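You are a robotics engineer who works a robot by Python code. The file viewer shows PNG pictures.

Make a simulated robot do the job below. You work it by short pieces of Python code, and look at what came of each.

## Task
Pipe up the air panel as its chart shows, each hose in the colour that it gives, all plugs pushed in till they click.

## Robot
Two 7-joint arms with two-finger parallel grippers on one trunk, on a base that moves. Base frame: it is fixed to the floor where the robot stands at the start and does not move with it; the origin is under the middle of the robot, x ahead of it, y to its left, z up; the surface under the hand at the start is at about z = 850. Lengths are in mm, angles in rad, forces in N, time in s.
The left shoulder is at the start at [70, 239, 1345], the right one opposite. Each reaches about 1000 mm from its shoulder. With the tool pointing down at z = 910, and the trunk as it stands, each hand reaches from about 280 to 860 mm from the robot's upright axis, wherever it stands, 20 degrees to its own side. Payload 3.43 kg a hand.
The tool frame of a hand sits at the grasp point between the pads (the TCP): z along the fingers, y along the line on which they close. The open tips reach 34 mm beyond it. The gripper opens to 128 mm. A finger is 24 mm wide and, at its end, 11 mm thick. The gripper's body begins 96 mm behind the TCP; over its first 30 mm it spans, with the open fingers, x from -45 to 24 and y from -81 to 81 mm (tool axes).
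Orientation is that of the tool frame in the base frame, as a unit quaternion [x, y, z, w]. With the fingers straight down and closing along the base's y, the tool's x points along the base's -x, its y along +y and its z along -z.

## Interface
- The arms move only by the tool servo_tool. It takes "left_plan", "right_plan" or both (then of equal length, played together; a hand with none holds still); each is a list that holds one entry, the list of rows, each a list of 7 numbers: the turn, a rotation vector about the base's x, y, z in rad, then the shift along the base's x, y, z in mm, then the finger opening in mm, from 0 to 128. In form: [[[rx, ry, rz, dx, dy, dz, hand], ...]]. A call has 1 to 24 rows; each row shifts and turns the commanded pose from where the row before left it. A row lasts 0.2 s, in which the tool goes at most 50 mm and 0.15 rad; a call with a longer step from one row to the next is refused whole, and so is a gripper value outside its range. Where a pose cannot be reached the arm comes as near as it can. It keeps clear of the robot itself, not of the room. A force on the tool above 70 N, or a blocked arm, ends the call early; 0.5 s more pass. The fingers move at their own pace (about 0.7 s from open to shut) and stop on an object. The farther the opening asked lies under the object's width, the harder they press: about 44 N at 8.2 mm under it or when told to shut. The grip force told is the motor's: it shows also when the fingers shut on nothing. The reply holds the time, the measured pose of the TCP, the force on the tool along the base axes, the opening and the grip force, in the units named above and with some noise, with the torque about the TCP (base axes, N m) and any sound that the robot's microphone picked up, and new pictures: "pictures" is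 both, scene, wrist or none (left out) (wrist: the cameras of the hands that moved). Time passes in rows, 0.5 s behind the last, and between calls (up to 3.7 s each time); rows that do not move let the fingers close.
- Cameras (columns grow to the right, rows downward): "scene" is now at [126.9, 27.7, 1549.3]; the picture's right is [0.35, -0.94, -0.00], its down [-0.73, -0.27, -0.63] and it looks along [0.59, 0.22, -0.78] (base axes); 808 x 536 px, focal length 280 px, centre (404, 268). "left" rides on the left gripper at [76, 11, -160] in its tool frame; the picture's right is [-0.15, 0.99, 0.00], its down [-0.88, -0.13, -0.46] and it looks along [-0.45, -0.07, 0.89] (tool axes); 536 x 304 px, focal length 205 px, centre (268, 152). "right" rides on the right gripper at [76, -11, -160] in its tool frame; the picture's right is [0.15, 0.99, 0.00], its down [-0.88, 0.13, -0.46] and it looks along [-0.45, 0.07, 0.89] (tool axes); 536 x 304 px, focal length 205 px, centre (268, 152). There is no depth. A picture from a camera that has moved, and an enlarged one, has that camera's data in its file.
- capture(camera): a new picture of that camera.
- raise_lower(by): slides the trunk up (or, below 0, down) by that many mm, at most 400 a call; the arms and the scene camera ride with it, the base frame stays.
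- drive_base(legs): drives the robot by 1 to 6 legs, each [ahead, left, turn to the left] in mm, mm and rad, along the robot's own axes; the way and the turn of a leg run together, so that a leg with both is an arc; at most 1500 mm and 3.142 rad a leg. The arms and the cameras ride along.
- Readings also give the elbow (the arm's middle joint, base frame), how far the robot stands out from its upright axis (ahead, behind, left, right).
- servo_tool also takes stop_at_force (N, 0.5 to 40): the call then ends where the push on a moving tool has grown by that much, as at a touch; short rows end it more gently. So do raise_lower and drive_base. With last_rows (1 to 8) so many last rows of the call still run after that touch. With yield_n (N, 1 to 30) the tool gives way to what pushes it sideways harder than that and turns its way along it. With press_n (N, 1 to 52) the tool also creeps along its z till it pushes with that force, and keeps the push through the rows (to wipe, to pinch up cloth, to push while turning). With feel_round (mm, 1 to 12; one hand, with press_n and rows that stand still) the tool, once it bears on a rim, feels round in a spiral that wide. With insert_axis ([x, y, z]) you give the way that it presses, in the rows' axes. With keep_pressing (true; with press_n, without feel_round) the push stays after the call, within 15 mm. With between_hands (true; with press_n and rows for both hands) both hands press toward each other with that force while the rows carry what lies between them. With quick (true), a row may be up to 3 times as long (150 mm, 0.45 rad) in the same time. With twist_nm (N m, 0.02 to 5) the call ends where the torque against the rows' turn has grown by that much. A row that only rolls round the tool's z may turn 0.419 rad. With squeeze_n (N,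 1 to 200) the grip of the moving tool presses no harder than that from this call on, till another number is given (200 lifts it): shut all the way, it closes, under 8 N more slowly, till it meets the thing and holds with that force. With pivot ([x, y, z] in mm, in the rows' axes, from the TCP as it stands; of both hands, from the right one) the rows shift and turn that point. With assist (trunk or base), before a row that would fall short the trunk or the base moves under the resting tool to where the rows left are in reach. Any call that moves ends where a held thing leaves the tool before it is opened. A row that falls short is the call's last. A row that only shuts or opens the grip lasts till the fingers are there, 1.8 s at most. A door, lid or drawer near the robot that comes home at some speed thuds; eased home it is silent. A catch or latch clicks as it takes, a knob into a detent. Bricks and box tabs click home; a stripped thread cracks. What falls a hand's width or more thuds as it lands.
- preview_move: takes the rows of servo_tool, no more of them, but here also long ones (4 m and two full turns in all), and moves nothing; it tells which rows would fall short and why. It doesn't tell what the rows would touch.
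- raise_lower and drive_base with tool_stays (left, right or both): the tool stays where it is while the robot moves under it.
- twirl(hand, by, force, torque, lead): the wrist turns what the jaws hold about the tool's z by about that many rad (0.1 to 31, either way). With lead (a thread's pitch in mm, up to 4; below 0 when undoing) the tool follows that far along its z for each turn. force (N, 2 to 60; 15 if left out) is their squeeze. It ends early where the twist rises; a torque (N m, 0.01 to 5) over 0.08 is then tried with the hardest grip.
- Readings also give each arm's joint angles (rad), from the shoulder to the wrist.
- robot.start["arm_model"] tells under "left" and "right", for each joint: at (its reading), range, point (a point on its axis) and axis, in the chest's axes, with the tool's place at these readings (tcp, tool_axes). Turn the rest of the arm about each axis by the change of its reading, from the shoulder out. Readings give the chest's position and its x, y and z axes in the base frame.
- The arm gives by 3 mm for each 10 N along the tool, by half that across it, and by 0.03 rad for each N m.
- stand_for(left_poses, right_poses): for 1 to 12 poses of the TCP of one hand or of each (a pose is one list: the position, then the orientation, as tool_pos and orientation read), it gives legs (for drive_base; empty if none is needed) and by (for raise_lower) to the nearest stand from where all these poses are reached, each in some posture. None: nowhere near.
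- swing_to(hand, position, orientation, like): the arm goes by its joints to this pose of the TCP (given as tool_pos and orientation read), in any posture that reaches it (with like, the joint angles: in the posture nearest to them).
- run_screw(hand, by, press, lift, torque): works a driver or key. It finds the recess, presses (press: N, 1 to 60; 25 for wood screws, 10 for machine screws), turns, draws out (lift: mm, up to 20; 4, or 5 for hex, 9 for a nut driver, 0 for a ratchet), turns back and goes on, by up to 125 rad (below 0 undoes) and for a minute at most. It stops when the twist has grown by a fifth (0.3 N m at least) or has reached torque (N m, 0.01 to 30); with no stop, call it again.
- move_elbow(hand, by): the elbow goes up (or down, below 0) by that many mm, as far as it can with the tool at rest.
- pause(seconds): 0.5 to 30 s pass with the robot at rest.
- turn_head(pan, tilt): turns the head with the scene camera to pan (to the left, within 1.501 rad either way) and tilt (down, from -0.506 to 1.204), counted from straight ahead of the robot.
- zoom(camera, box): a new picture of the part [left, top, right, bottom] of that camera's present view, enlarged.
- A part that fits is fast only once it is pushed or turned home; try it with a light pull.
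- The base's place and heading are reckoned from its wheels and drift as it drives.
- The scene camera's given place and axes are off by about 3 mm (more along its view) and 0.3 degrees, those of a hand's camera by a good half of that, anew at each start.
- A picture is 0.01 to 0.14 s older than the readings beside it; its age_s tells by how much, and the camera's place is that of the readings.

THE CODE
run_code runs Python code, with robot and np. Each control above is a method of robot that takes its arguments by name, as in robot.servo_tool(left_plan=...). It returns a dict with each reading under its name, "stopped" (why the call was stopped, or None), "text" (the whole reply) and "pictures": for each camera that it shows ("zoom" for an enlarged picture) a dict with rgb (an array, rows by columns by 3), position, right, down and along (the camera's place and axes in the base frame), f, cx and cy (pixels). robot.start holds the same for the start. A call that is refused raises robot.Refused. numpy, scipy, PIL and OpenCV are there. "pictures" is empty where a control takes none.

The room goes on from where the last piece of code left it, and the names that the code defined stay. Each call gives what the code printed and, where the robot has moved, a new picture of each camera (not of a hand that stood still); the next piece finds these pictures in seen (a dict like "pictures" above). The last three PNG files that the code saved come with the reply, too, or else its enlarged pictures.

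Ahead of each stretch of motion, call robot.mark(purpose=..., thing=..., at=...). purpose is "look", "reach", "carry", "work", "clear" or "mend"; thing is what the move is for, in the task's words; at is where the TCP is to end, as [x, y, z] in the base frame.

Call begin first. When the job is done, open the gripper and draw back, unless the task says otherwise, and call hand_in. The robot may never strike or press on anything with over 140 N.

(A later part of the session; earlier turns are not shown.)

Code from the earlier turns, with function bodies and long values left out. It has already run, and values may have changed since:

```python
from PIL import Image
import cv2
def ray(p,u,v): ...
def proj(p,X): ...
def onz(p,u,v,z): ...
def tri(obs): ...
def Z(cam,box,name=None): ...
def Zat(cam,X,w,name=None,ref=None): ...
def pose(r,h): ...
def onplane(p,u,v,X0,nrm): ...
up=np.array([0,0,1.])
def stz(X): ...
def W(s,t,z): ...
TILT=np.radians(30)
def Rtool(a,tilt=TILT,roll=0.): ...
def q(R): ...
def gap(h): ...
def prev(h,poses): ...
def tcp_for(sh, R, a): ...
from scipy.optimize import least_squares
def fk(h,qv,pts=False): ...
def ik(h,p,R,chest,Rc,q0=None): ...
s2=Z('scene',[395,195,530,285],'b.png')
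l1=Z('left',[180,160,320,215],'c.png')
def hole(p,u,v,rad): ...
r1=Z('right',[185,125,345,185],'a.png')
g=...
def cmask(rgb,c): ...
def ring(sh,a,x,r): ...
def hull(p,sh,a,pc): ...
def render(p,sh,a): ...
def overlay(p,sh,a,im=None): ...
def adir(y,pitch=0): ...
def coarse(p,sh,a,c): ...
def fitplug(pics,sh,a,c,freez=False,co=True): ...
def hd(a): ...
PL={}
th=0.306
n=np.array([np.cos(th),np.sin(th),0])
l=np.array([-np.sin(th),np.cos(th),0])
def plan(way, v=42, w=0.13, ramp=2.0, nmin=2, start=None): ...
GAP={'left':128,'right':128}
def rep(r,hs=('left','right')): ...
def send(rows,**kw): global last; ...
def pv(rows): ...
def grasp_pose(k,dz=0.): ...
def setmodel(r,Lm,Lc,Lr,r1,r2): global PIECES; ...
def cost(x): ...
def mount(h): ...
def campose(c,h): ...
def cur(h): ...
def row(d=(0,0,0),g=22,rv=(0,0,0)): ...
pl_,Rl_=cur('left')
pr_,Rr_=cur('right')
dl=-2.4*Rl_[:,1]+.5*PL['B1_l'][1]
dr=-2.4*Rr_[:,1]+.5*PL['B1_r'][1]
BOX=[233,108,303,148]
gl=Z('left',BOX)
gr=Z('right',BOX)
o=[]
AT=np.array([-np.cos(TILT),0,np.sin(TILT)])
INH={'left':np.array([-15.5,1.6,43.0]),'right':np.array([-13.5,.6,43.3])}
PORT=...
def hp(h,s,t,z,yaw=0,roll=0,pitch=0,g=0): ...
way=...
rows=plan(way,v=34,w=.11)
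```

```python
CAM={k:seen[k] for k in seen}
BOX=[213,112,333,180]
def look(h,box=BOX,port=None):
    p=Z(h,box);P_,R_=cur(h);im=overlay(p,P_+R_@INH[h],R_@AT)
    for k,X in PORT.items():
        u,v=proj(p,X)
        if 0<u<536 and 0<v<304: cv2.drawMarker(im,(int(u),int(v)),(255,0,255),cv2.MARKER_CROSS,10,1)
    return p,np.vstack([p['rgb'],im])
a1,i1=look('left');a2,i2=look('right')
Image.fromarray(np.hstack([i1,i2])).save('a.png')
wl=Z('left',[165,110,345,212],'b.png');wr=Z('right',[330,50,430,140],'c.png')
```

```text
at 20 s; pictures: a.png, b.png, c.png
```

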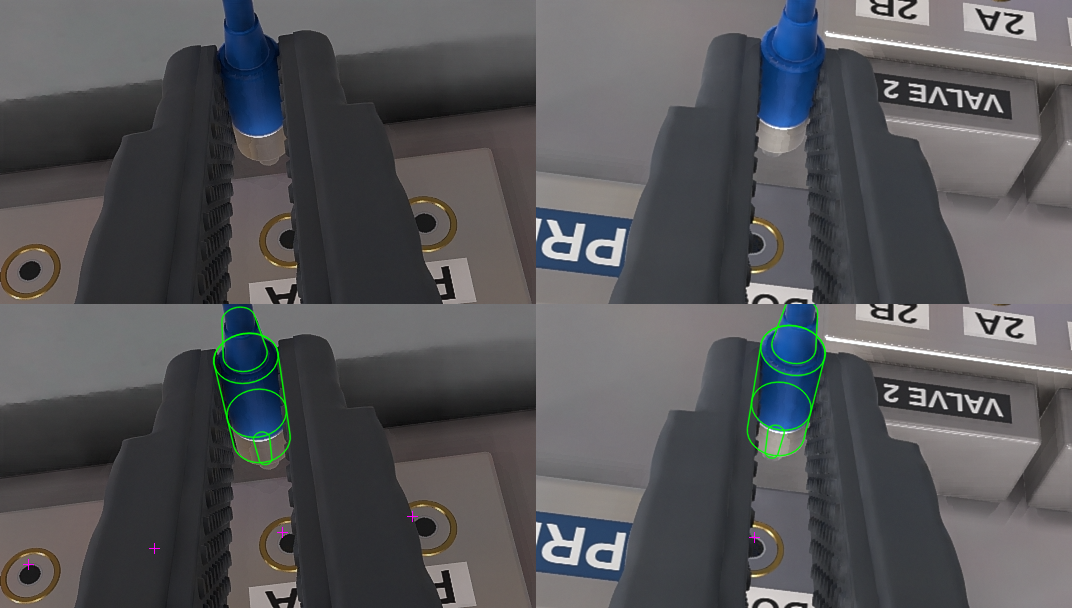

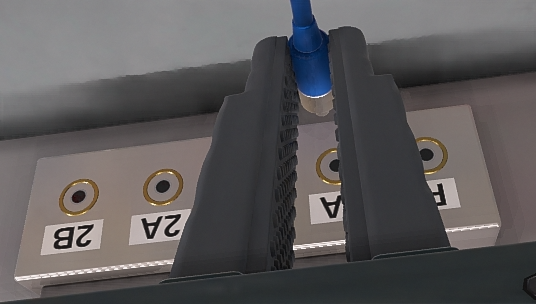

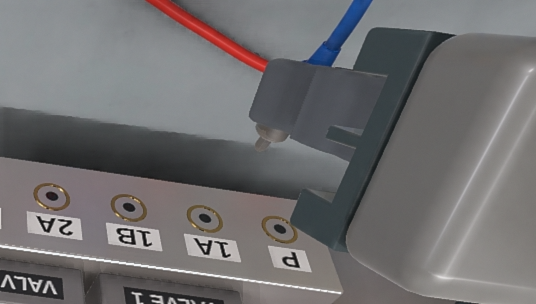

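```python
OBS=[]  # (camera name, picture data, port, u, v)
def meta(p): return {k:p[k] for k in ('position','right','down','along','f','cx','cy')}
def ringfit(p,X):
    # fit the brass ring + dark hole, as circles in the panel plane
    rgb=p['rgb'].astype(np.float32);e=np.arange(-16,16.01,.125);T,Zz=np.meshgrid(e,e)
    uv=proj(p,X+T.reshape(-1,1)*l+Zz.reshape(-1,1)*up)-.5
    im=cv2.remap(rgb,uv[:,0].reshape(T.shape).astype(np.float32),uv[:,1].reshape(T.shape).astype(np.float32),cv2.INTER_LINEAR)
    return im,e
def seeport(cam,k,ref,add=True):
    X=PORT[k];d=(X-ref['position'])@ref['along'];w=max(60*ref['f']/d,30)
    p=Zat(cam,X,w,ref=ref);u,v=proj(p,X);sc_=p['f']/d
    u,v,N=hole(p,u,v,5*sc_)
    if add: OBS.append((cam,meta(p),k,u,v))
    im=p['rgb'].copy();cv2.drawMarker(im,(int(u),int(v)),(0,255,0),cv2.MARKER_CROSS,8,1)
    return cv2.resize(cv2.getRectSubPix(im,(int(26*sc_),int(26*sc_)),(u,v)),(130,130))
for k,o in g.items():
    for p,u,v in o: OBS.append(('left' if p is l1 else 'scene',meta(p),k,*hole(p,u,v,10 if p is not l1 else 4)[:2]))
for k,(p,u,v) in {'DOWN':(s2,350,186),'UP':(s2,645,188)}.items(): OBS.append(('scene',meta(p),k,*hole(p,u,v,10)[:2]))
for k in ['P','1A','1B','2A','2B','DOWN','SHUT']: OBS.append(('right',meta(r1),k,*hole(r1,*proj(r1,PORT[k]),5)[:2]))
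tl=[seeport('left',k,CAM['left']) for k in ['2B','2A','P','OUT']]+[seeport('right',k,CAM['right']) for k in ['2B','2A','1B','1A','P','UP','SHUT','OPEN']]
Image.fromarray(np.vstack([np.hstack(tl[:6]),np.hstack(tl[6:])])).save('a.png')
KEYS=list(PORT)
def corr(c,e):
    C=np.c_[c['right'],c['down'],c['along']];C2=C@cv2.Rodrigues(np.array(e[3:6])/1000)[0]
    return dict(c,position=c['position']+C@e[:3],right=C2[:,0],down=C2[:,1],along=C2[:,2])
CI={'scene':0,'left':1,'right':2}
def ports_of(x):
    s0,yw,z1,z2=x[:4];ts=dict(zip(['OUT','OPEN','SHUT','DOWN','UP'],x[4:9]));o={}
    for i,k in enumerate(['P','1A','1B','2A','2B']): ts[k]=x[9]-x[10]*i
    for k in KEYS: o[k]=W(s0-yw*ts[k]/1000,ts[k],z2 if k in('OPEN','SHUT','DOWN','UP') else z1)
    return o
xb=np.r_[697,0,920,1045,229.5,227.5,91.7,-152,-288,49.6,40,np.zeros(18)]
EXTRA=[]
def ba(verbose=False):
    global xb,PORT,ERR
    def res(x):
        Pp=ports_of(x);E=x[11:].reshape(3,6);o=[]
        for cam,c,k,u,v in OBS:
            cc=corr(c,E[CI[cam]]);d=(Pp[k]-cc['position'])@cc['along']
            o+=list((proj(cc,Pp[k])-[u,v])*d/c['f']/(0.15+d/2500))
        for cam,c,X,u,v,sg in EXTRA:
            cc=corr(c,E[CI[cam]]);d=(X-cc['position'])@cc['along']
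            o+=list((proj(cc,X)-[u,v])*d/c['f']/sg)
        o+=list((E/np.array([[2,2,3,4,4,4],[1.2,1.2,1.7,2.5,2.5,2.5],[1.2,1.2,1.7,2.5,2.5,2.5]])).ravel())
        return np.array(o)
    r_=least_squares(res,xb,loss='soft_l1');xb=r_.x;PORT=ports_of(xb);ERR={k:xb[11:].reshape(3,6)[i] for k,i in CI.items()}
    print(xb[:11]);print(xb[11:].reshape(3,6))
    if verbose:
        for o,e in zip(OBS,r_.fun[:2*len(OBS)].reshape(-1,2)): print(o[0],o[2],e)
ba(True)
```

```text
[ 694.44   -3.02  926.02 1050.77  229.61  229.2    92.45 -151.31 -287.07   50.63   40.09]
[[-0.73 -0.39 -6.03  1.72 -0.26  2.16]
 [-0.05  0.02 -4.2  -0.75  0.27  1.14]
 [-0.29 -0.07  0.84 -1.09  2.21  2.26]]
scene OPEN [-2.06 -0.22]
left OPEN [-0.42 -1.06]
scene SHUT [-0.13 -0.22]
left SHUT [ 0.05 -0.43]
scene OUT [ 1.09 -0.1 ]
left OUT [-4.23 -0.3 ]
scene P [-0.39 -0.05]
left P [-0.14  0.17]
scene 1A [-0.07  0.05]
left 1A [-0.13  0.18]
scene 1B [0.14 0.09]
left 1B [0.   0.48]
scene 2A [0.44 0.02]
left 2A [0.29 0.26]
scene 2B [0.66 0.14]
left 2B [0.71 0.63]
scene DOWN [-0.09  0.05]
scene UP [-0.26  0.19]
right P [0.11 0.09]
right 1A [1.07 0.34]
right 1B [0.29 2.81]
right 2A [-0.1  -0.11]
right 2B [-0.81 -0.31]
right DOWN [-0.01 -0.59]
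right SHUT [0.79 0.32]
left 2B [ 1.61 -0.13]
left 2A [-0.55 -0.05]
left P [-2.61 -1.53]
left OUT [ 4.97 13.57]
right 2B [-0.33 -0.68]
right 2A [ 0.17 -0.45]
right 1B [ 0.22 -0.4 ]
right 1A [ 0.32 -0.05]
right P [0.18 0.12]
right UP [-0.23  1.05]
right SHUT [-0.61 -0.63]
right OPEN [-0.47  0.62]
at 20 s; pictures: a.png
```

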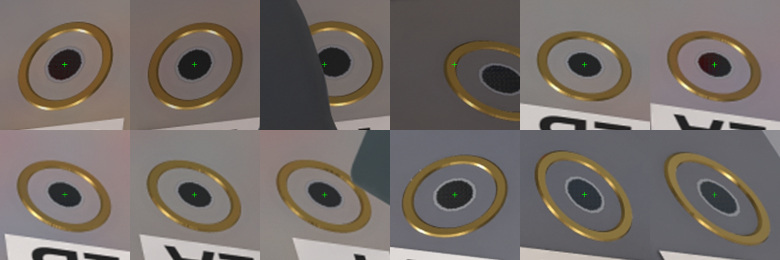

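```python
bad=[i for i,o in enumerate(OBS) if (i>=27 and o[0]=='left' and o[2] in('P','OUT')) or (18<=i<25 and o[2] in ('1B','1A'))]
OBS=[o for i,o in enumerate(OBS) if i not in bad]
p=Zat('left',PORT['OUT'],50,ref=CAM['left']);Image.fromarray(p['rgb']).save('a.png');pOUT=p
def ports_of(x):
    s0,yw,z1,z2=x[:4];ts=dict(zip(['OUT','OPEN','SHUT','DOWN','UP'],x[4:9]));o={}
    for i,k in enumerate(['P','1A','1B','2A','2B']): ts[k]=x[9]-x[10]*i
    for k in KEYS:
        u_=k in('OPEN','SHUT','DOWN','UP')
        o[k]=W(s0-yw*ts[k]/1000+(x[-1] if u_ else 0)+(x[-2] if k=='OUT' else 0),ts[k],(z2 if u_ else z1)+(x[-3] if k=='OUT' else 0))
    return o
xb=np.r_[xb,0,0,0]
def ba(verbose=False):
    global xb,PORT,ERR
    def res(x):
        Pp=ports_of(x);E=x[11:29].reshape(3,6);o=[]
        for cam,c,k,u,v in OBS:
            cc=corr(c,E[CI[cam]]);d=(Pp[k]-cc['position'])@cc['along']
            o+=list((proj(cc,Pp[k])-[u,v])*d/c['f']/(0.15+d/2500))
        for cam,c,X,u,v,sg in EXTRA:
            cc=corr(c,E[CI[cam]]);d=(X-cc['position'])@cc['along']
            o+=list((proj(cc,X)-[u,v])*d/c['f']/sg)
        o+=list((E/np.array([[2,2,3,4,4,4],[1.2,1.2,1.7,2.5,2.5,2.5],[1.2,1.2,1.7,2.5,2.5,2.5]])).ravel())
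        return np.array(o)
    r_=least_squares(res,xb,loss='soft_l1');xb=r_.x;PORT=ports_of(xb);ERR={k:xb[11:29].reshape(3,6)[i] for k,i in CI.items()}
    print(xb[:11],xb[29:]);print(xb[11:29].reshape(3,6))
    if verbose:
        print([(o[0][0],o[2],*e.round(1).tolist()) for o,e in zip(OBS,r_.fun[:2*len(OBS)].reshape(-1,2))])
ba(True)
wr2=Z('right',[362,72,402,102],'b.png');wl2=Z('left',[250,132,290,155],'c.png')
```

```text
[ 693.66   -0.03  926.08 1050.57  230.33  228.27   92.56 -150.82 -286.47   50.66   39.94] [-1.05  1.06  0.01]
[[-0.32 -0.18 -5.1   1.41 -0.99  0.37]
 [-0.84  0.17  0.34 -0.07 -0.41 -1.98]
 [ 0.66  0.04  0.73 -0.12  1.57  0.62]]
[('s', 'OPEN', -0.4, 0.0), ('l', 'OPEN', -0.3, -0.3), ('s', 'SHUT', -0.0, -0.1), ('l', 'SHUT', 0.3, 0.0), ('s', 'OUT', 0.0, -0.1), ('l', 'OUT', 0.0, -0.1), ('s', 'P', -0.1, -0.0), ('l', 'P', 0.0, -0.0), ('s', '1A', 0.0, 0.0), ('l', '1A', -0.1, -0.1), ('s', '1B', 0.1, 0.0), ('l', '1B', -0.1, 0.2), ('s', '2A', 0.2, -0.1), ('l', '2A', -0.0, -0.1), ('s', '2B', 0.2, 0.0), ('l', '2B', 0.3, 0.3), ('s', 'DOWN', 0.0, 0.0), ('s', 'UP', -0.1, 0.1), ('r', 'P', -0.2, 0.1), ('r', '2A', 0.3, 0.3), ('r', '2B', -0.1, 0.3), ('r', 'DOWN', 0.1, -0.4), ('r', 'SHUT', 0.3, -0.2), ('l', '2B', 0.0, -0.0), ('l', '2A', -0.2, 0.1), ('r', '2B', 0.0, -0.2), ('r', '2A', 0.2, -0.2), ('r', '1B', 0.1, -0.2), ('r', '1A', 0.1, -0.0), ('r', 'P', 0.0, 0.1), ('r', 'UP', -0.1, 0.5), ('r', 'SHUT', -0.3, -0.7), ('r', 'OPEN', -0.1, 0.7)]
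at 20 s; pictures: a.png, b.png, c.png
```

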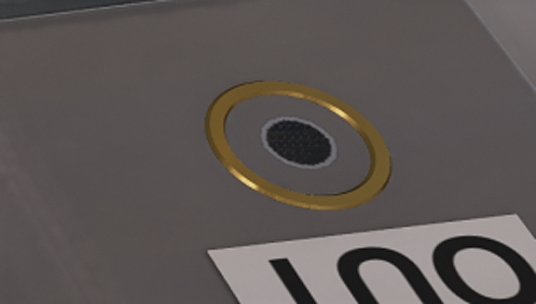

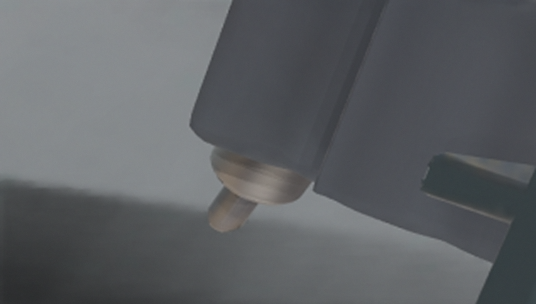

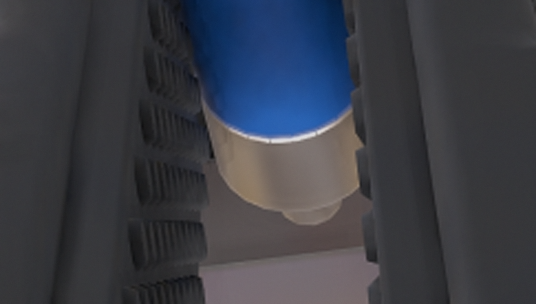

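```python
cl=corr(wl2,ERR['left']);cr=corr(wr2,ERR['right'])
X,e=tri([(cl,309,197),(cr,224,217)]);P_,R_=cur('left')
print(stz(X),e,R_.T@(X-P_),'model',INH['left']+7*AT)
for k in PORT: print(k,stz(PORT[k]))
def inhand(h,p,c,guess,free=(0,1)):
    # fit plug in hand on the colour mask; only inside the finger gap
    return None
sh=X-7*(R_@AT)
o=[overlay(cl,sh,R_@AT),overlay(cr,sh,R_@AT),overlay(corr(a1,ERR['left']),sh,R_@AT)]
P2,R2=cur('right');o.append(overlay(corr(a2,ERR['right']),P2+R2@INH['right'],R2@AT))
Image.fromarray(np.vstack([np.hstack(o[:2]),np.hstack(o[2:])])).save('a.png')
```

```text
[643.76   9.26 929.45] [0.15, 0.15] [-24.15   1.38  48.15] model [-21.56   1.6   46.5 ]
OUT [694.72 230.33 925.03]
P [693.66  50.66 926.08]
OPEN [ 693.67  228.27 1050.57]
SHUT [ 693.67   92.56 1050.57]
DOWN [ 693.66 -150.82 1050.57]
UP [ 693.65 -286.47 1050.57]
1A [693.66  10.72 926.08]
1B [693.66 -29.22 926.08]
2A [693.66 -69.16 926.08]
2B [ 693.65 -109.1   926.08]
at 20 s; pictures: a.png
```

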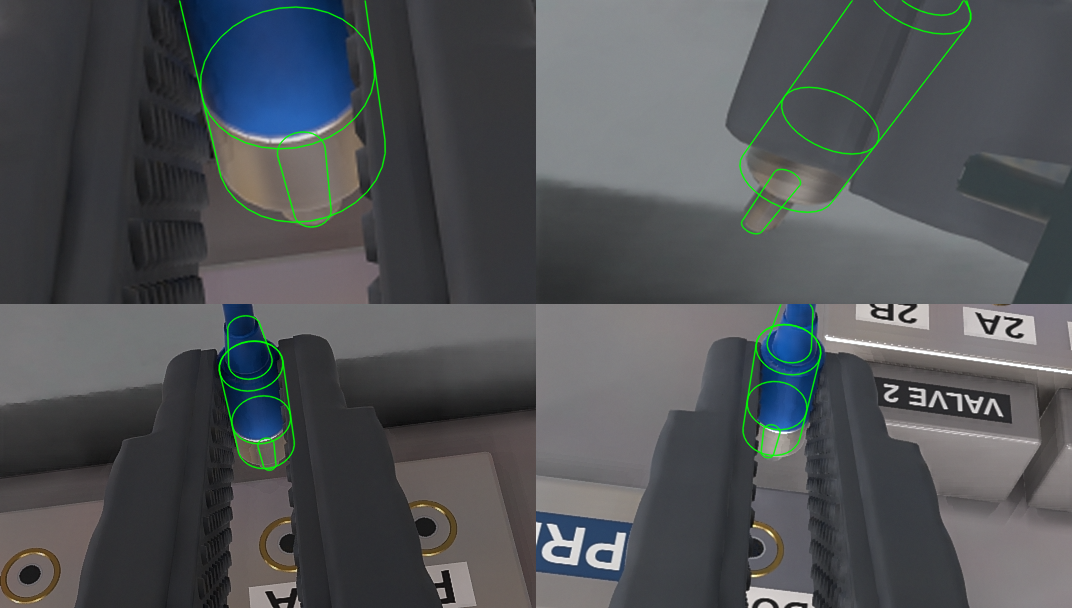

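```python
UT=np.array([-np.sin(TILT),0,-np.cos(TILT)])
NIP={'left':np.array([-24.15,1.38,48.15])}   # centre of the nipple's round end, tool frame
NB={'left':[250,130,290,153],'right':[248,128,288,151]}
wr3=Z('right',NB['right'],'a.png')
```

```text
at 20 s; pictures: a.png
```

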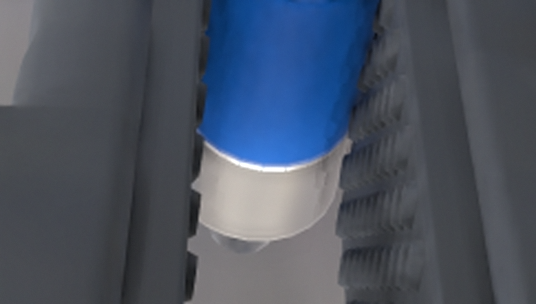

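```python
def nip_from(h,p,u,v,depth):
    P_,R_=cur(h);X=onplane(corr(p,ERR[h]),u,v,P_-depth*(R_@UT),R_@UT);return R_.T@(X-P_)
NIP['right']=nip_from('right',wr3,241,226,30.5);print(NIP['right'],NIP['right']@AT,NIP['left']@AT)
def at_port(h,k,off,dt=0,dz=0,roll=0,g=0,yaw=0,pitch=0):
    R=Rtool(adir(th+np.radians(yaw),np.radians(pitch)),roll=np.radians(roll))
    return (PORT[k]-(off+2.2)*n+dt*l+dz*up-R@NIP[h],R,g)
def nipnow(h,k):
    P_,R_=cur(h);d=stz(P_+R_@NIP[h]-PORT[k]);d[0]+=2.2;a=R_@AT
    print(h,k,'tip rel',d,'yaw',round(hd(a),2),'pitch',round(np.degrees(np.arcsin(a[2])),2));return d
way={'left':[at_port('left','1A',4)],'right':[at_port('right','DOWN',4)]}
rows=plan(way,v=14)
if pv(rows): r=send(rows)
nipnow('left','1A');nipnow('right','DOWN')
def chk(h,k,cam=None,w=60):
    cam=cam or h;P_,R_=cur(h);X=P_+R_@NIP[h]
    p=corr(Zat(cam,(X+PORT[k])/2,w),ERR[cam]);im=p['rgb'].copy()
    for Y,rr,c in ((PORT[k],3,(255,0,255)),(PORT[k],9.5,(255,0,255)),(X,2.2,(0,255,0))):
        uv=proj(p,ring(Y,n,0,rr))-.5;cv2.polylines(im,[np.round(uv*16).astype(np.int32)],True,c,1,cv2.LINE_AA,4)
    return cv2.resize(im,(536,304)) if cam=='scene' else im,p
i1,q1=chk('left','1A');i2,q2=chk('right','DOWN');i3,q3=chk('left','1A','right',40)
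Image.fromarray(np.vstack([np.hstack([i1,i2]),np.hstack([i3,q3['rgb']])])).save('a.png')
```

```text
[-20.68   1.79  47.16] 41.49069193115964 44.98951350139419
6 rows: every row is in reach
t 22.0 stopped None
  left stz [643.55   9.16 956.1 ] F [ 0.95  0.01 -0.3 ] T [-0.    0.03 -0.02] gap 12.1 grip 43.8 q [ 1.55  0.26 -2.05  1.71 -2.27  1.11 -1.4 ] elbow [ 457.  303. 1320.]
  right stz [ 646.5  -155.48 1081.2 ] F [ 0.89 -0.49 -0.5 ] T [-0.03  0.03  0.01] gap 12.4 grip 44.0 q [ 1.9   0.47 -2.19  1.92 -2.04  0.99 -1.49] elbow [ 419. -429. 1454.]
  >> left joints allow a turn about the tool's z of: [1.92, -5.236]
  >> right joints allow a turn about the tool's z of: [5.585, -1.745]
left 1A tip rel [-4.21  1.05  0.38] yaw 0.14 pitch 0.16
right DOWN tip rel [-3.03 -2.38  0.96] yaw 0.22 pitch -0.16
at 22 s; pictures: scene, right, left, a.png
```

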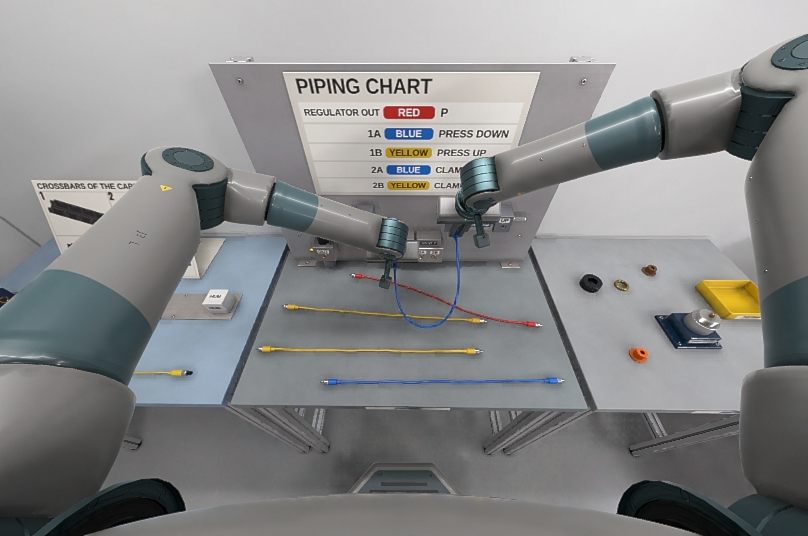

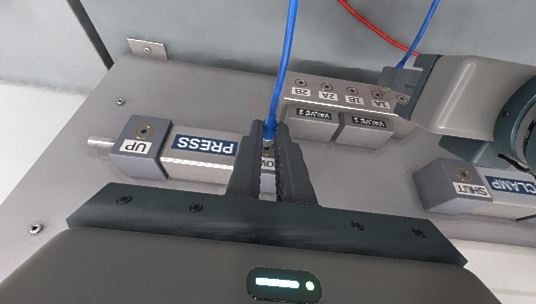

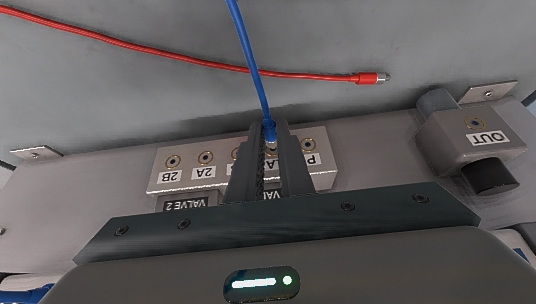

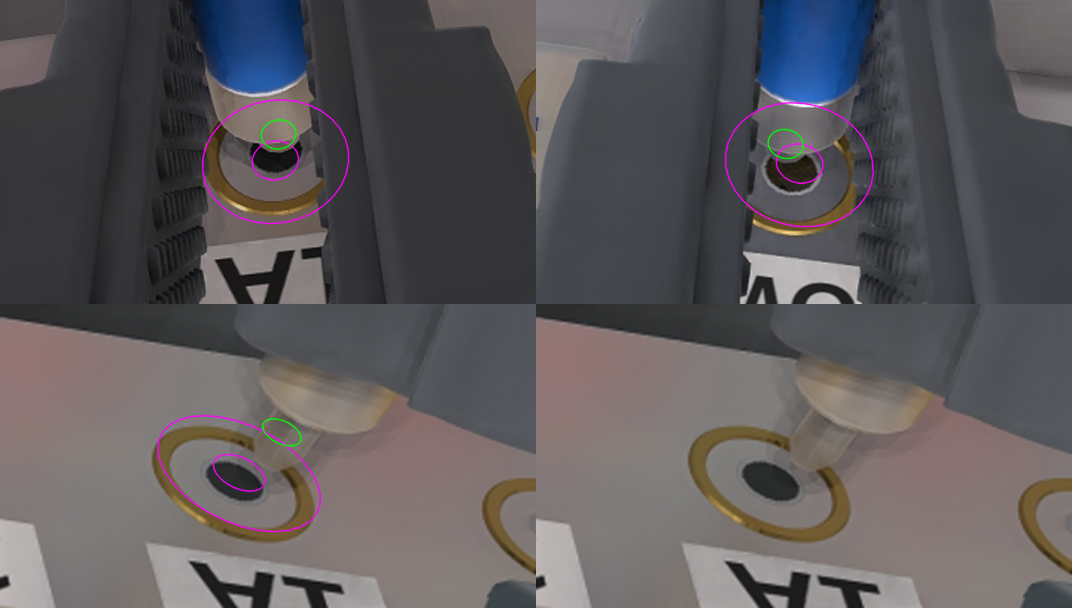

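```python
Xh,e1=tri([(q1,276,153.5),(q3,235.5,177)]);Xn,e2=tri([(q1,279,134),(q3,273,148)])
print(stz(Xh),stz(Xn),stz(Xn-Xh),e1,e2)
for h,p,uv,k in (('left',q1,(276,153.5),'1A'),('right',q2,(792-536,172),'DOWN')):
    P_,R_=cur(h);X=onplane(p,*uv,PORT[k],n);print(h,stz(X),stz(P_+R_@NIP[h]-X))
r=robot.pause(seconds=0.5);last=r;rep(r)
nipnow('left','1A');nipnow('right','DOWN')
i1,q1=chk('left','1A');i2,q2=chk('right','DOWN');i3,q3=chk('left','1A','right',40)
Image.fromarray(np.vstack([np.hstack([i1,i2]),np.hstack([i3,q3['rgb']])])).save('a.png')
```

```text
[695.08  11.17 924.82] [689.72  12.13 925.64] [-5.36  0.96  0.82] [0.69, 0.69] [0.84, 0.84]
left [693.66  10.88 925.05] [-6.41  0.88  1.42]
right [ 693.66 -151.72 1052.06] [-5.23 -1.48 -0.52]
t 22.5 stopped None
  left stz [643.43   9.09 956.  ] F [ 0.91  0.24 -0.9 ] T [-0.02 -0.02  0.  ] gap 12.1 grip 44.2 q [ 1.55  0.26 -2.05  1.71 -2.27  1.11 -1.4 ] elbow [ 457.  303. 1320.]
  right stz [ 645.35 -154.8  1079.7 ] F [-0.98 -0.11  0.7 ] T [0.01 0.05 0.  ] gap 12.4 grip 44.1 q [ 1.9   0.47 -2.19  1.92 -2.04  0.99 -1.49] elbow [ 419. -430. 1453.]
left 1A tip rel [-4.26  1.02  0.21] yaw 0.13 pitch 0.14
right DOWN tip rel [-3.21 -0.61 -0.28] yaw 0.18 pitch -0.2
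at 23 s; pictures: scene, a.png
```

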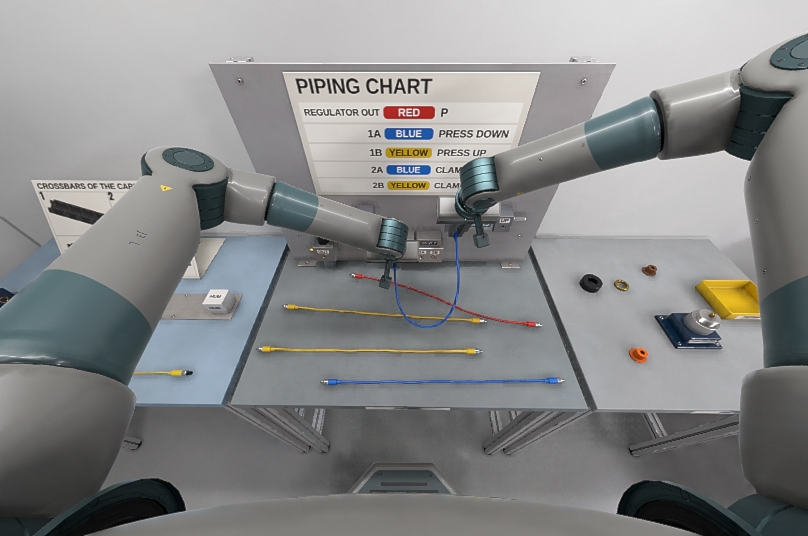

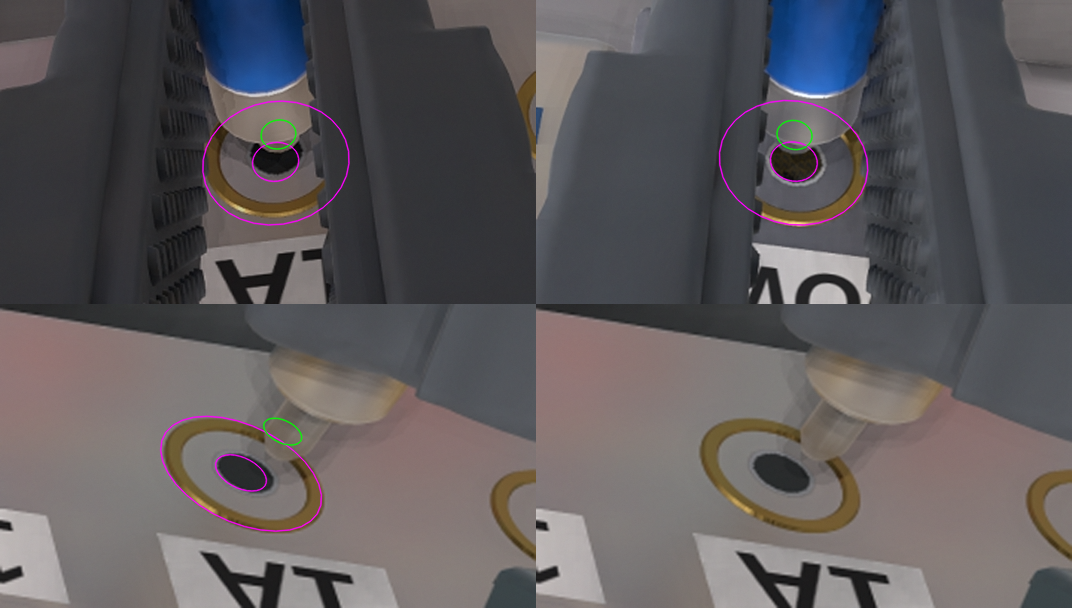

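```python
robot.mark(purpose='work',thing='push the blue plug into 1A',at=list(map(float,at_port('left','1A',-10)[0])))
r=send({'left':[row(2*n-1.0*l-.7*up,0)]+[row(2*n,0)]*7},stop_at_force=6)
nipnow('left','1A')
i1,q1=chk('left','1A');i3,q3=chk('left','1A','right',40)
Image.fromarray(np.hstack([i1,q3['rgb']])).save('a.png')
```

```text
t 24.3 stopped stopped in row 6 (left hand): the force on the tool changed by as much as was asked; the commanded pose now lies on the row's line, as far along as the tool got
  left stz [651.88   8.62 953.9 ] F [-1.16  1.31 -1.  ] T [0.06 0.05 0.05] gap 12.1 grip 44.2 q [ 1.54  0.26 -2.04  1.68 -2.25  1.1  -1.42] elbow [ 456.  299. 1314.]
  >> left joints allow a turn about the tool's z of: [1.92, -5.236]
  >> stopped in row 6 (left hand): the force on the tool changed by as much as was asked; the commanded pose now lies on the row's line, as far along as the tool got
left 1A tip rel [ 4.81 -0.78 -0.69] yaw 0.32 pitch 0.14
at 24 s; pictures: scene, left, a.png
```

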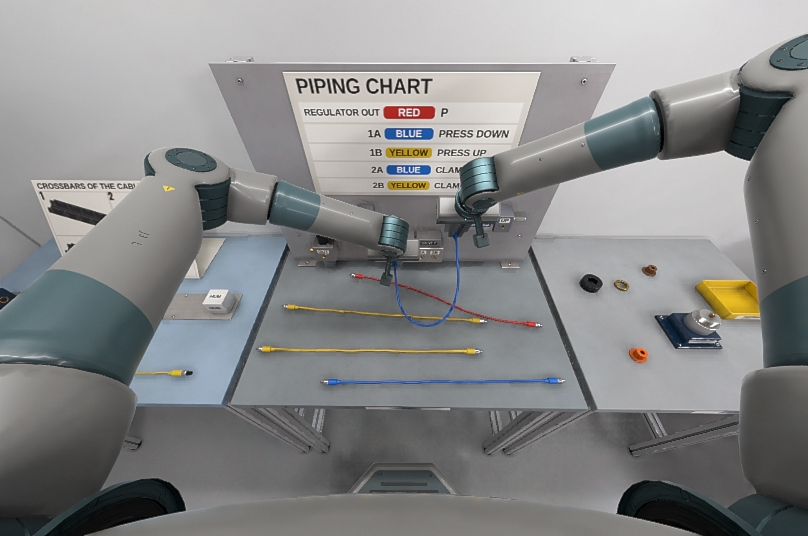

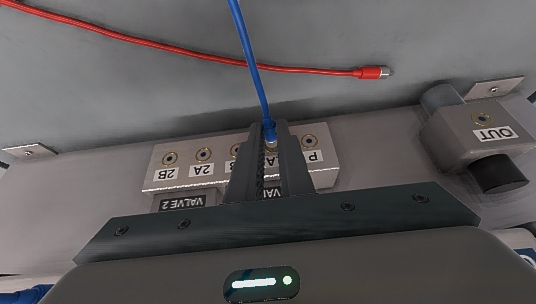

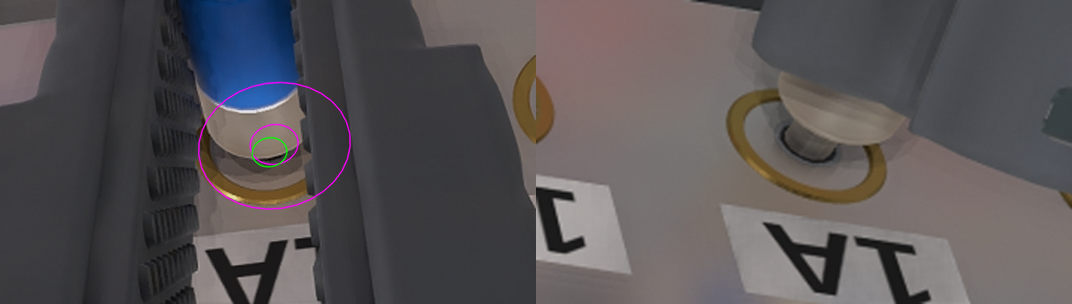

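```python
r=send({'left':[row(1.5*n+.15*l,0)]*9},stop_at_force=25)
nipnow('left','1A')
i1,q1=chk('left','1A');i3,q3=chk('left','1A','right',40)
Image.fromarray(np.hstack([i1,q3['rgb']])).save('a.png')
```

```text
t 26.6 stopped None
  left stz [657.15   9.69 954.6 ] F [-14.23   1.77   0.4 ] T [ 0.04  0.31 -0.02] gap 12.1 grip 43.8 q [ 1.54  0.25 -2.04  1.64 -2.22  1.08 -1.46] elbow [ 457.  297. 1317.]
  >> left joints allow a turn about the tool's z of: [1.92, -5.236]
  >> heard: snap
left 1A tip rel [10.81 -0.95 -0.16] yaw 0.04 pitch -0.67
at 27 s; pictures: scene, left, a.png
```

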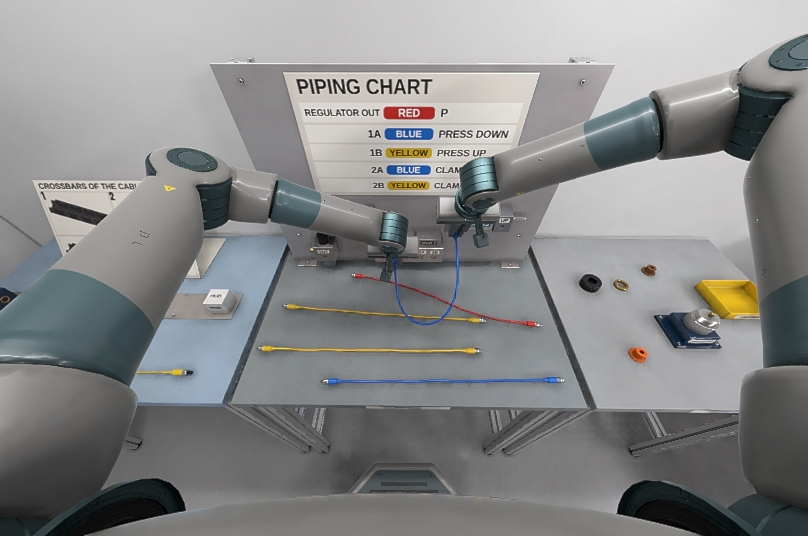

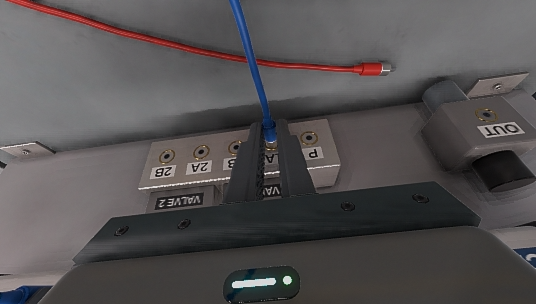

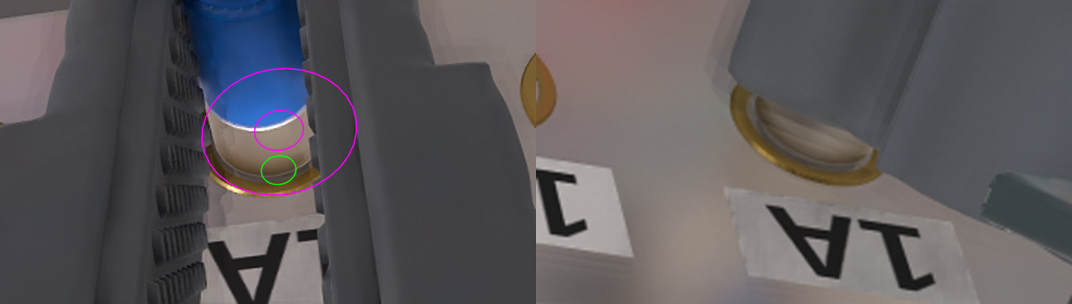

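```python
r=send({'left':[row(-3.5*n,0)]*3})
nipnow('left','1A')
i1,q1=chk('left','1A');i3,q3=chk('left','1A','right',40)
Image.fromarray(np.hstack([i1,q3['rgb']])).save('a.png')
```

```text
t 27.6 stopped None
  left stz [656.67   9.52 955.2 ] F [ 5.96 -0.73 -2.7 ] T [-0.01 -0.08 -0.07] gap 12.1 grip 44.0 q [ 1.54  0.26 -2.04  1.67 -2.26  1.1  -1.43] elbow [ 458.  302. 1316.]
  >> left joints allow a turn about the tool's z of: [1.92, -5.236]
left 1A tip rel [11.   -0.3   1.01] yaw -0.01 pitch 0.52
at 28 s; pictures: scene, a.png
```

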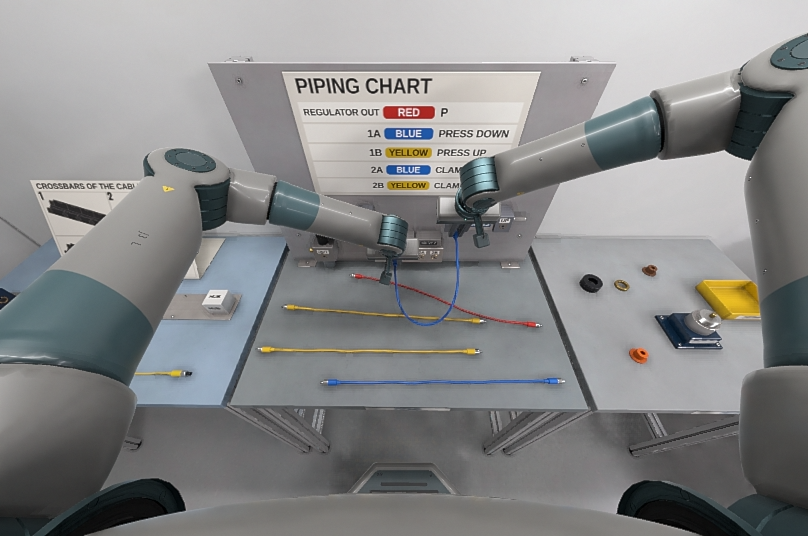

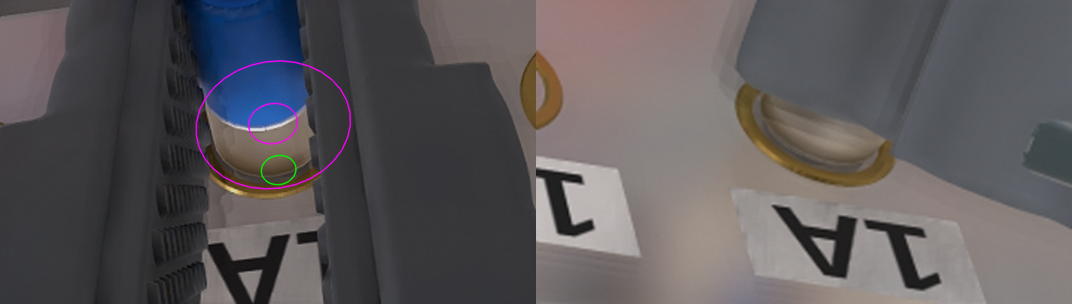

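```python
robot.mark(purpose='clear',thing='blue plug in 1A',at=list(map(float,cur('left')[0])))
r=send({'left':[row(3*n+.7*up,26)]})
d=nipnow('right','DOWN')
robot.mark(purpose='work',thing='push the blue plug into PRESS DOWN',at=list(map(float,at_port('right','DOWN',-11)[0])))
r=send({'right':[row(1.5*n+.7*l+.3*up,0)]+[row(2*n,0)]*10},stop_at_force=22)
nipnow('right','DOWN')
i1,q1=chk('right','DOWN');Image.fromarray(np.hstack([i1,q1['rgb']])).save('a.png')
```

```text
t 28.7 stopped None
  left stz [656.46  10.85 954.8 ] F [-0.13 -0.07 -0.9 ] T [ 0.01  0.04 -0.02] gap 26.2 grip 0.1 q [ 1.54  0.26 -2.04  1.66 -2.24  1.09 -1.44] elbow [ 460.  300. 1318.]
  >> left joints allow a turn about the tool's z of: [1.92, -5.236]
right DOWN tip rel [-2.41 -2.62 -0.64] yaw 0.12 pitch -0.09
t 31.3 stopped None
  right stz [ 660.76 -153.48 1081.  ] F [-13.65   0.96  -0.5 ] T [0.01 0.43 0.02] gap 12.4 grip 43.9 q [ 1.9   0.46 -2.19  1.85 -1.98  0.97 -1.57] elbow [ 423. -425. 1451.]
  >> right joints allow a turn about the tool's z of: [5.585, -1.571]
  >> heard: snap
right DOWN tip rel [11.12  0.31  0.26] yaw 0.45 pitch -1.22
at 31 s; pictures: scene, right, left, a.png
```

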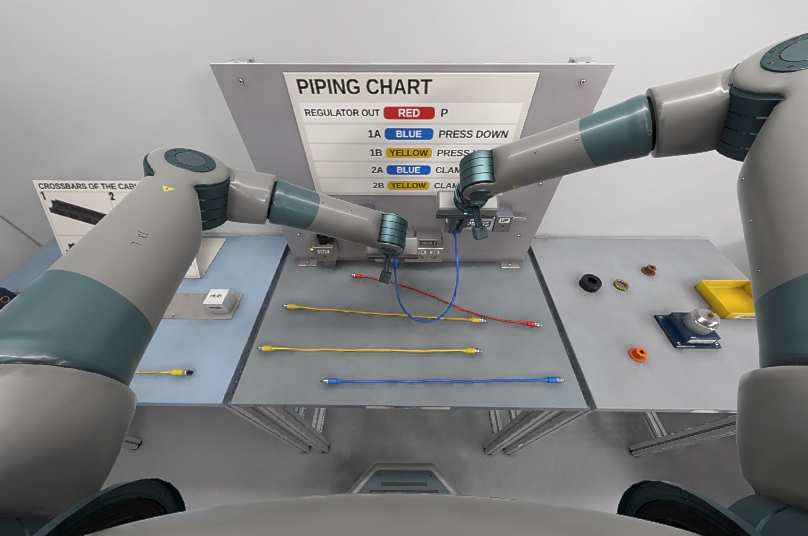

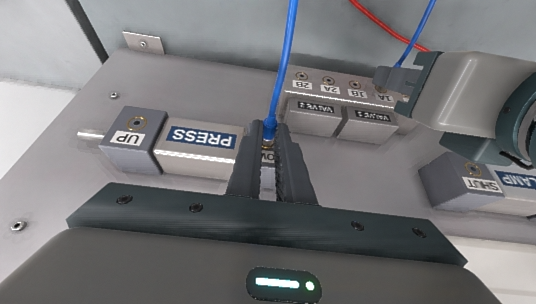

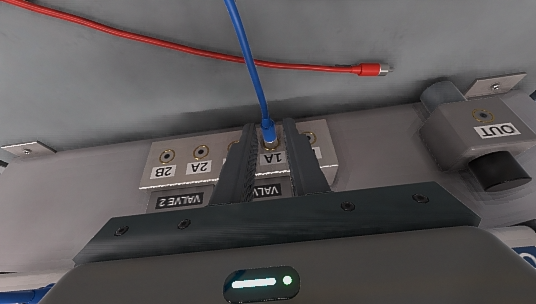

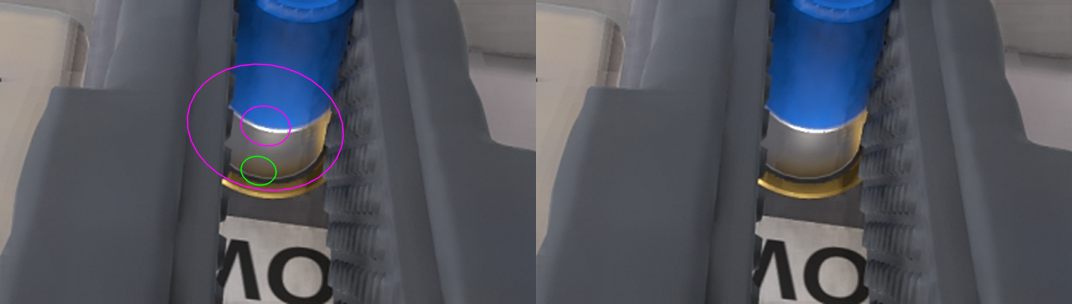

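```python
r=send({'right':[row(-3.5*n,0)]*3});d=nipnow('right','DOWN')
if d[0]>9 and r['right_ft_force']@n>2.5:
    robot.mark(purpose='clear',thing='blue plug in PRESS DOWN',at=list(map(float,cur('right')[0])))
    r=send({'right':[row(3*n+.5*up,28)]})
ref=robot.capture(camera='scene')['pictures']['scene']
p=Zat('scene',PL['R_r'][0]+20*l,50,ref=ref);pc=corr(p,ERR['scene'])
for pp in (p,pc):
    sh,a=fitplug([pp],*PL['R_r'],'R');print(stz(sh),hd(a))
PL['R_r']=(sh,a)
ov=Z('scene',[270,230,570,400],'a.png')
```

```text
t 32.1 stopped None
  right stz [ 660.57 -153.42 1081.6 ] F [ 1.07  2.07 -1.6 ] T [0.03 0.   0.08] gap 12.4 grip 43.9 q [ 1.9   0.47 -2.19  1.87 -2.02  0.98 -1.53] elbow [ 420. -428. 1452.]
  >> right joints allow a turn about the tool's z of: [5.585, -1.571]
right DOWN tip rel [12.65  0.57 -0.99] yaw 0.22 pitch -0.24
[ 499.   -393.44  857.5 ] -97.38942967619415
[ 499.22 -394.51  857.5 ] -97.56773787630634
at 32 s; pictures: scene, a.png
```

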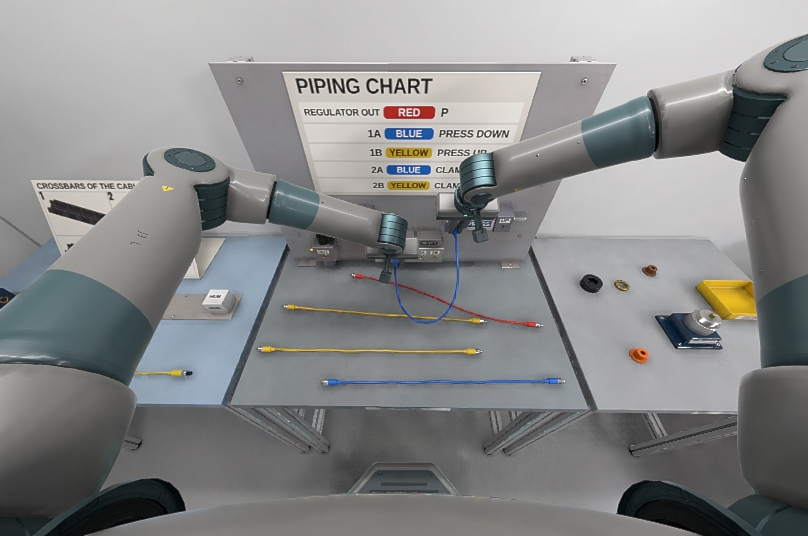

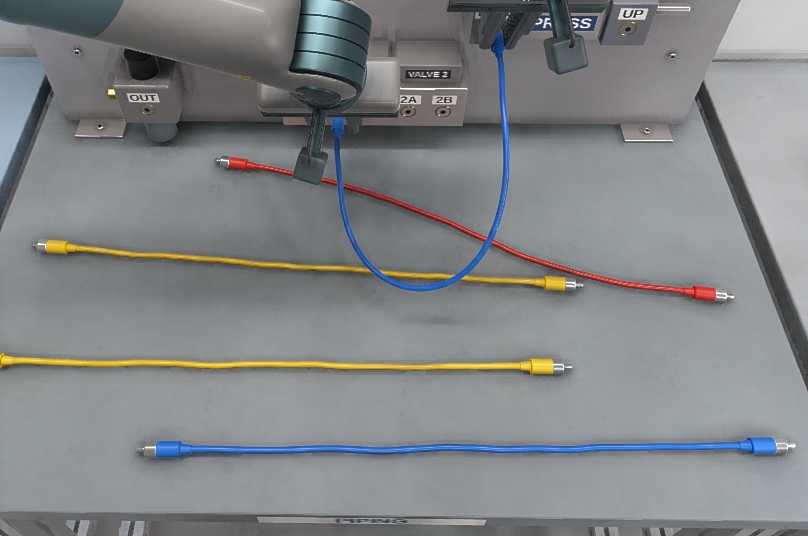

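```python
r=send({'right':[row(-3*n,0)]*2});d=nipnow('right','DOWN')
if d[0]>9 and r['right_ft_force']@n>2.5:
    robot.mark(purpose='clear',thing='blue plug in PRESS DOWN',at=list(map(float,cur('right')[0])))
    r=send({'right':[row(6.5*n+.5*up,28)]})
i1,q1=chk('right','DOWN');Image.fromarray(q1['rgb']).save('a.png')
```

```text
t 33.1 stopped None
  right stz [ 656.71 -155.35 1080.4 ] F [10.3   2.41 -2.4 ] T [ 0.06 -0.23  0.11] gap 12.4 grip 43.9 q [ 1.9   0.47 -2.19  1.9  -2.05  0.99 -1.5 ] elbow [ 420. -428. 1451.]
  >> right joints allow a turn about the tool's z of: [5.585, -1.571]
right DOWN tip rel [ 8.62  0.36 -0.33] yaw 0.34 pitch 0.59
at 33 s; pictures: scene, right, a.png
```

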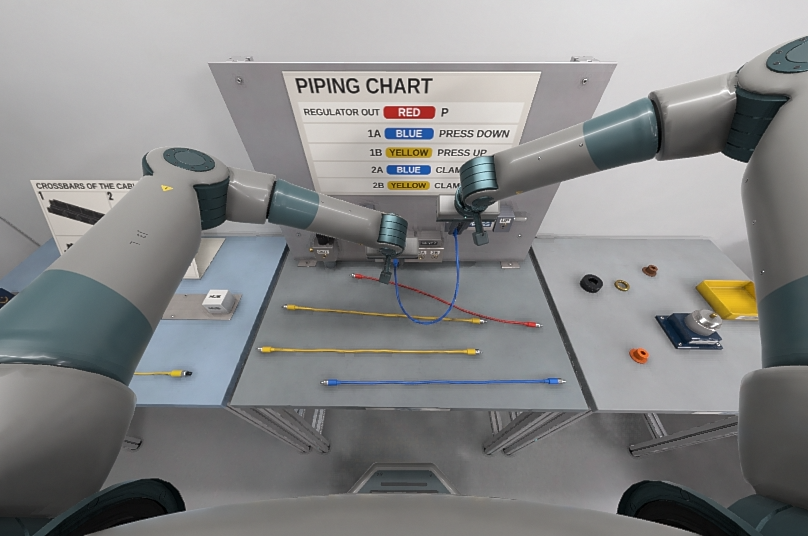

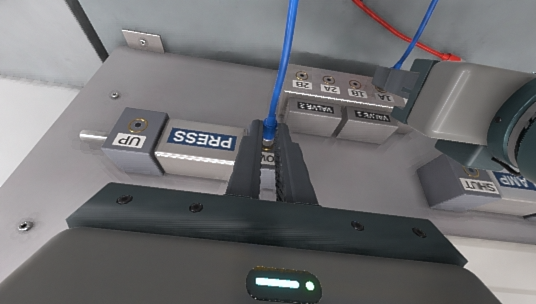

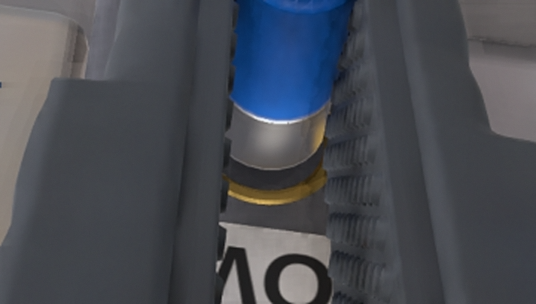

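```python
r=send({'right':[row(4*n+.2*l,0)]*4});d=nipnow('right','DOWN')
i1,q1=chk('right','DOWN');Image.fromarray(q1['rgb']).save('a.png')
```

```text
t 34.2 stopped None
  right stz [ 661.21 -154.04 1081.1 ] F [-14.66   1.07  -1.6 ] T [0.03 0.47 0.03] gap 12.4 grip 44.1 q [ 1.89  0.46 -2.18  1.85 -1.98  0.97 -1.57] elbow [ 423. -425. 1451.]
  >> right joints allow a turn about the tool's z of: [5.585, -1.571]
right DOWN tip rel [12.07 -0.18  0.24] yaw 0.3 pitch -1.13
at 34 s; pictures: scene, right, a.png
```

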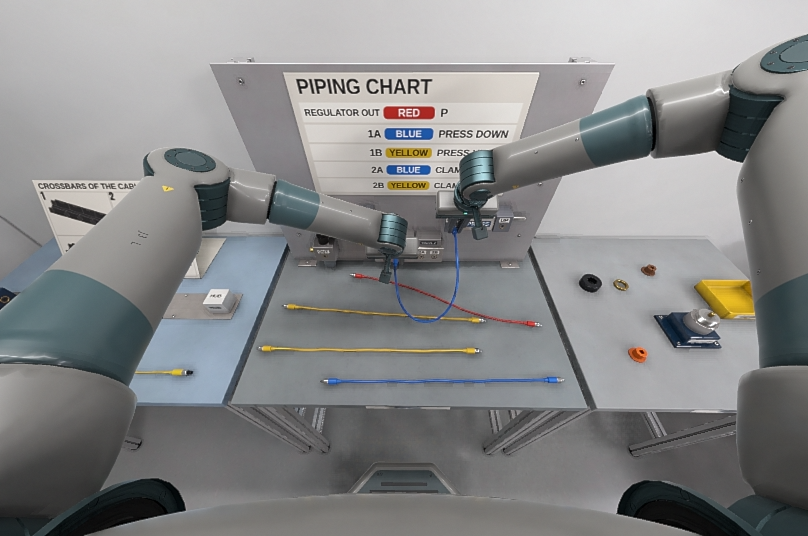

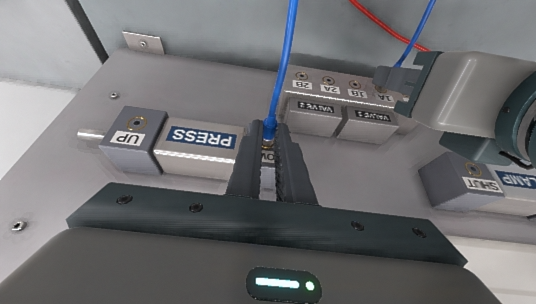

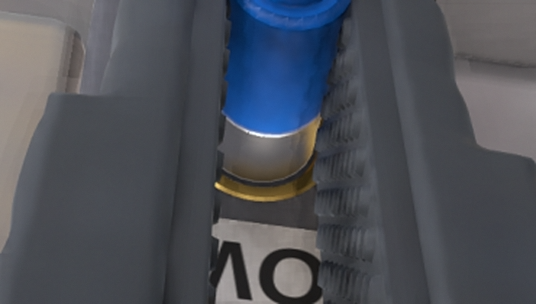

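```python
robot.mark(purpose='clear',thing='blue plug in PRESS DOWN',at=list(map(float,cur('right')[0])))
r=send({'right':[row(-7.5*n,0),row(g=28)]})
INH={'left':np.array([-14.5,0,42.5]),'right':np.array([-14.5,0,42.5])}
ZG=886.9
def grasp_pose(k,dz=0.):
    sh,a=PL[k];R=Rtool(a);p=sh-33.5*a;p[2]=ZG+dz;return p,R
def back(h,d=50,g=None):
    p,R=cur(h);return (p+d*(0.92*up-0.38*n),R,GAP[h] if g is None else g)
pR,RR=grasp_pose('R_r',40)
way={'left':[back('left'),hp('left',622,55,978,18,g=28),hp('left',605,125,965,42,g=28)],
     'right':[back('right'),hp('right',575,-295,1050,-50,g=28),(pR,RR,28)]}
rows=plan(way,v=38,w=.125)
if pv(rows):
    robot.mark(purpose='reach',thing='right plug of the red hose',at=list(map(float,grasp_pose('R_r')[0])))
    r=send(rows)
```

```text
t 35.1 stopped None
  right stz [ 660.22 -153.21 1082.  ] F [-0.63 -0.01  1.1 ] T [-0.   -0.01 -0.01] gap 27.9 grip 0.1 q [ 1.89  0.47 -2.18  1.87 -2.02  0.98 -1.54] elbow [ 422. -428. 1452.]
  >> right joints allow a turn about the tool's z of: [5.585, -1.571]
17 rows: every row is in reach
t 39.1 stopped None
  left stz [579.03 101.69 995.5 ] F [ 0.36 -0.53  0.1 ] T [-0.    0.02 -0.01] gap 27.3 grip 0.1 q [ 1.57  0.34 -1.97  1.87 -2.09  1.56 -0.78] elbow [ 449.  335. 1330.]
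  right stz [ 504.01 -363.83  925.5 ] F [ 0.28  0.54 -0.7 ] T [0.   0.01 0.  ] gap 27.9 grip 0.0 q [ 1.56  0.65 -2.17  1.83 -1.85  1.51 -0.16] elbow [ 395. -500. 1322.]
  >> left joints allow a turn about the tool's z of: [2.443, -4.189]
  >> right joints allow a turn about the tool's z of: [3.316, -2.793]
at 39 s; pictures: scene, right, left
```

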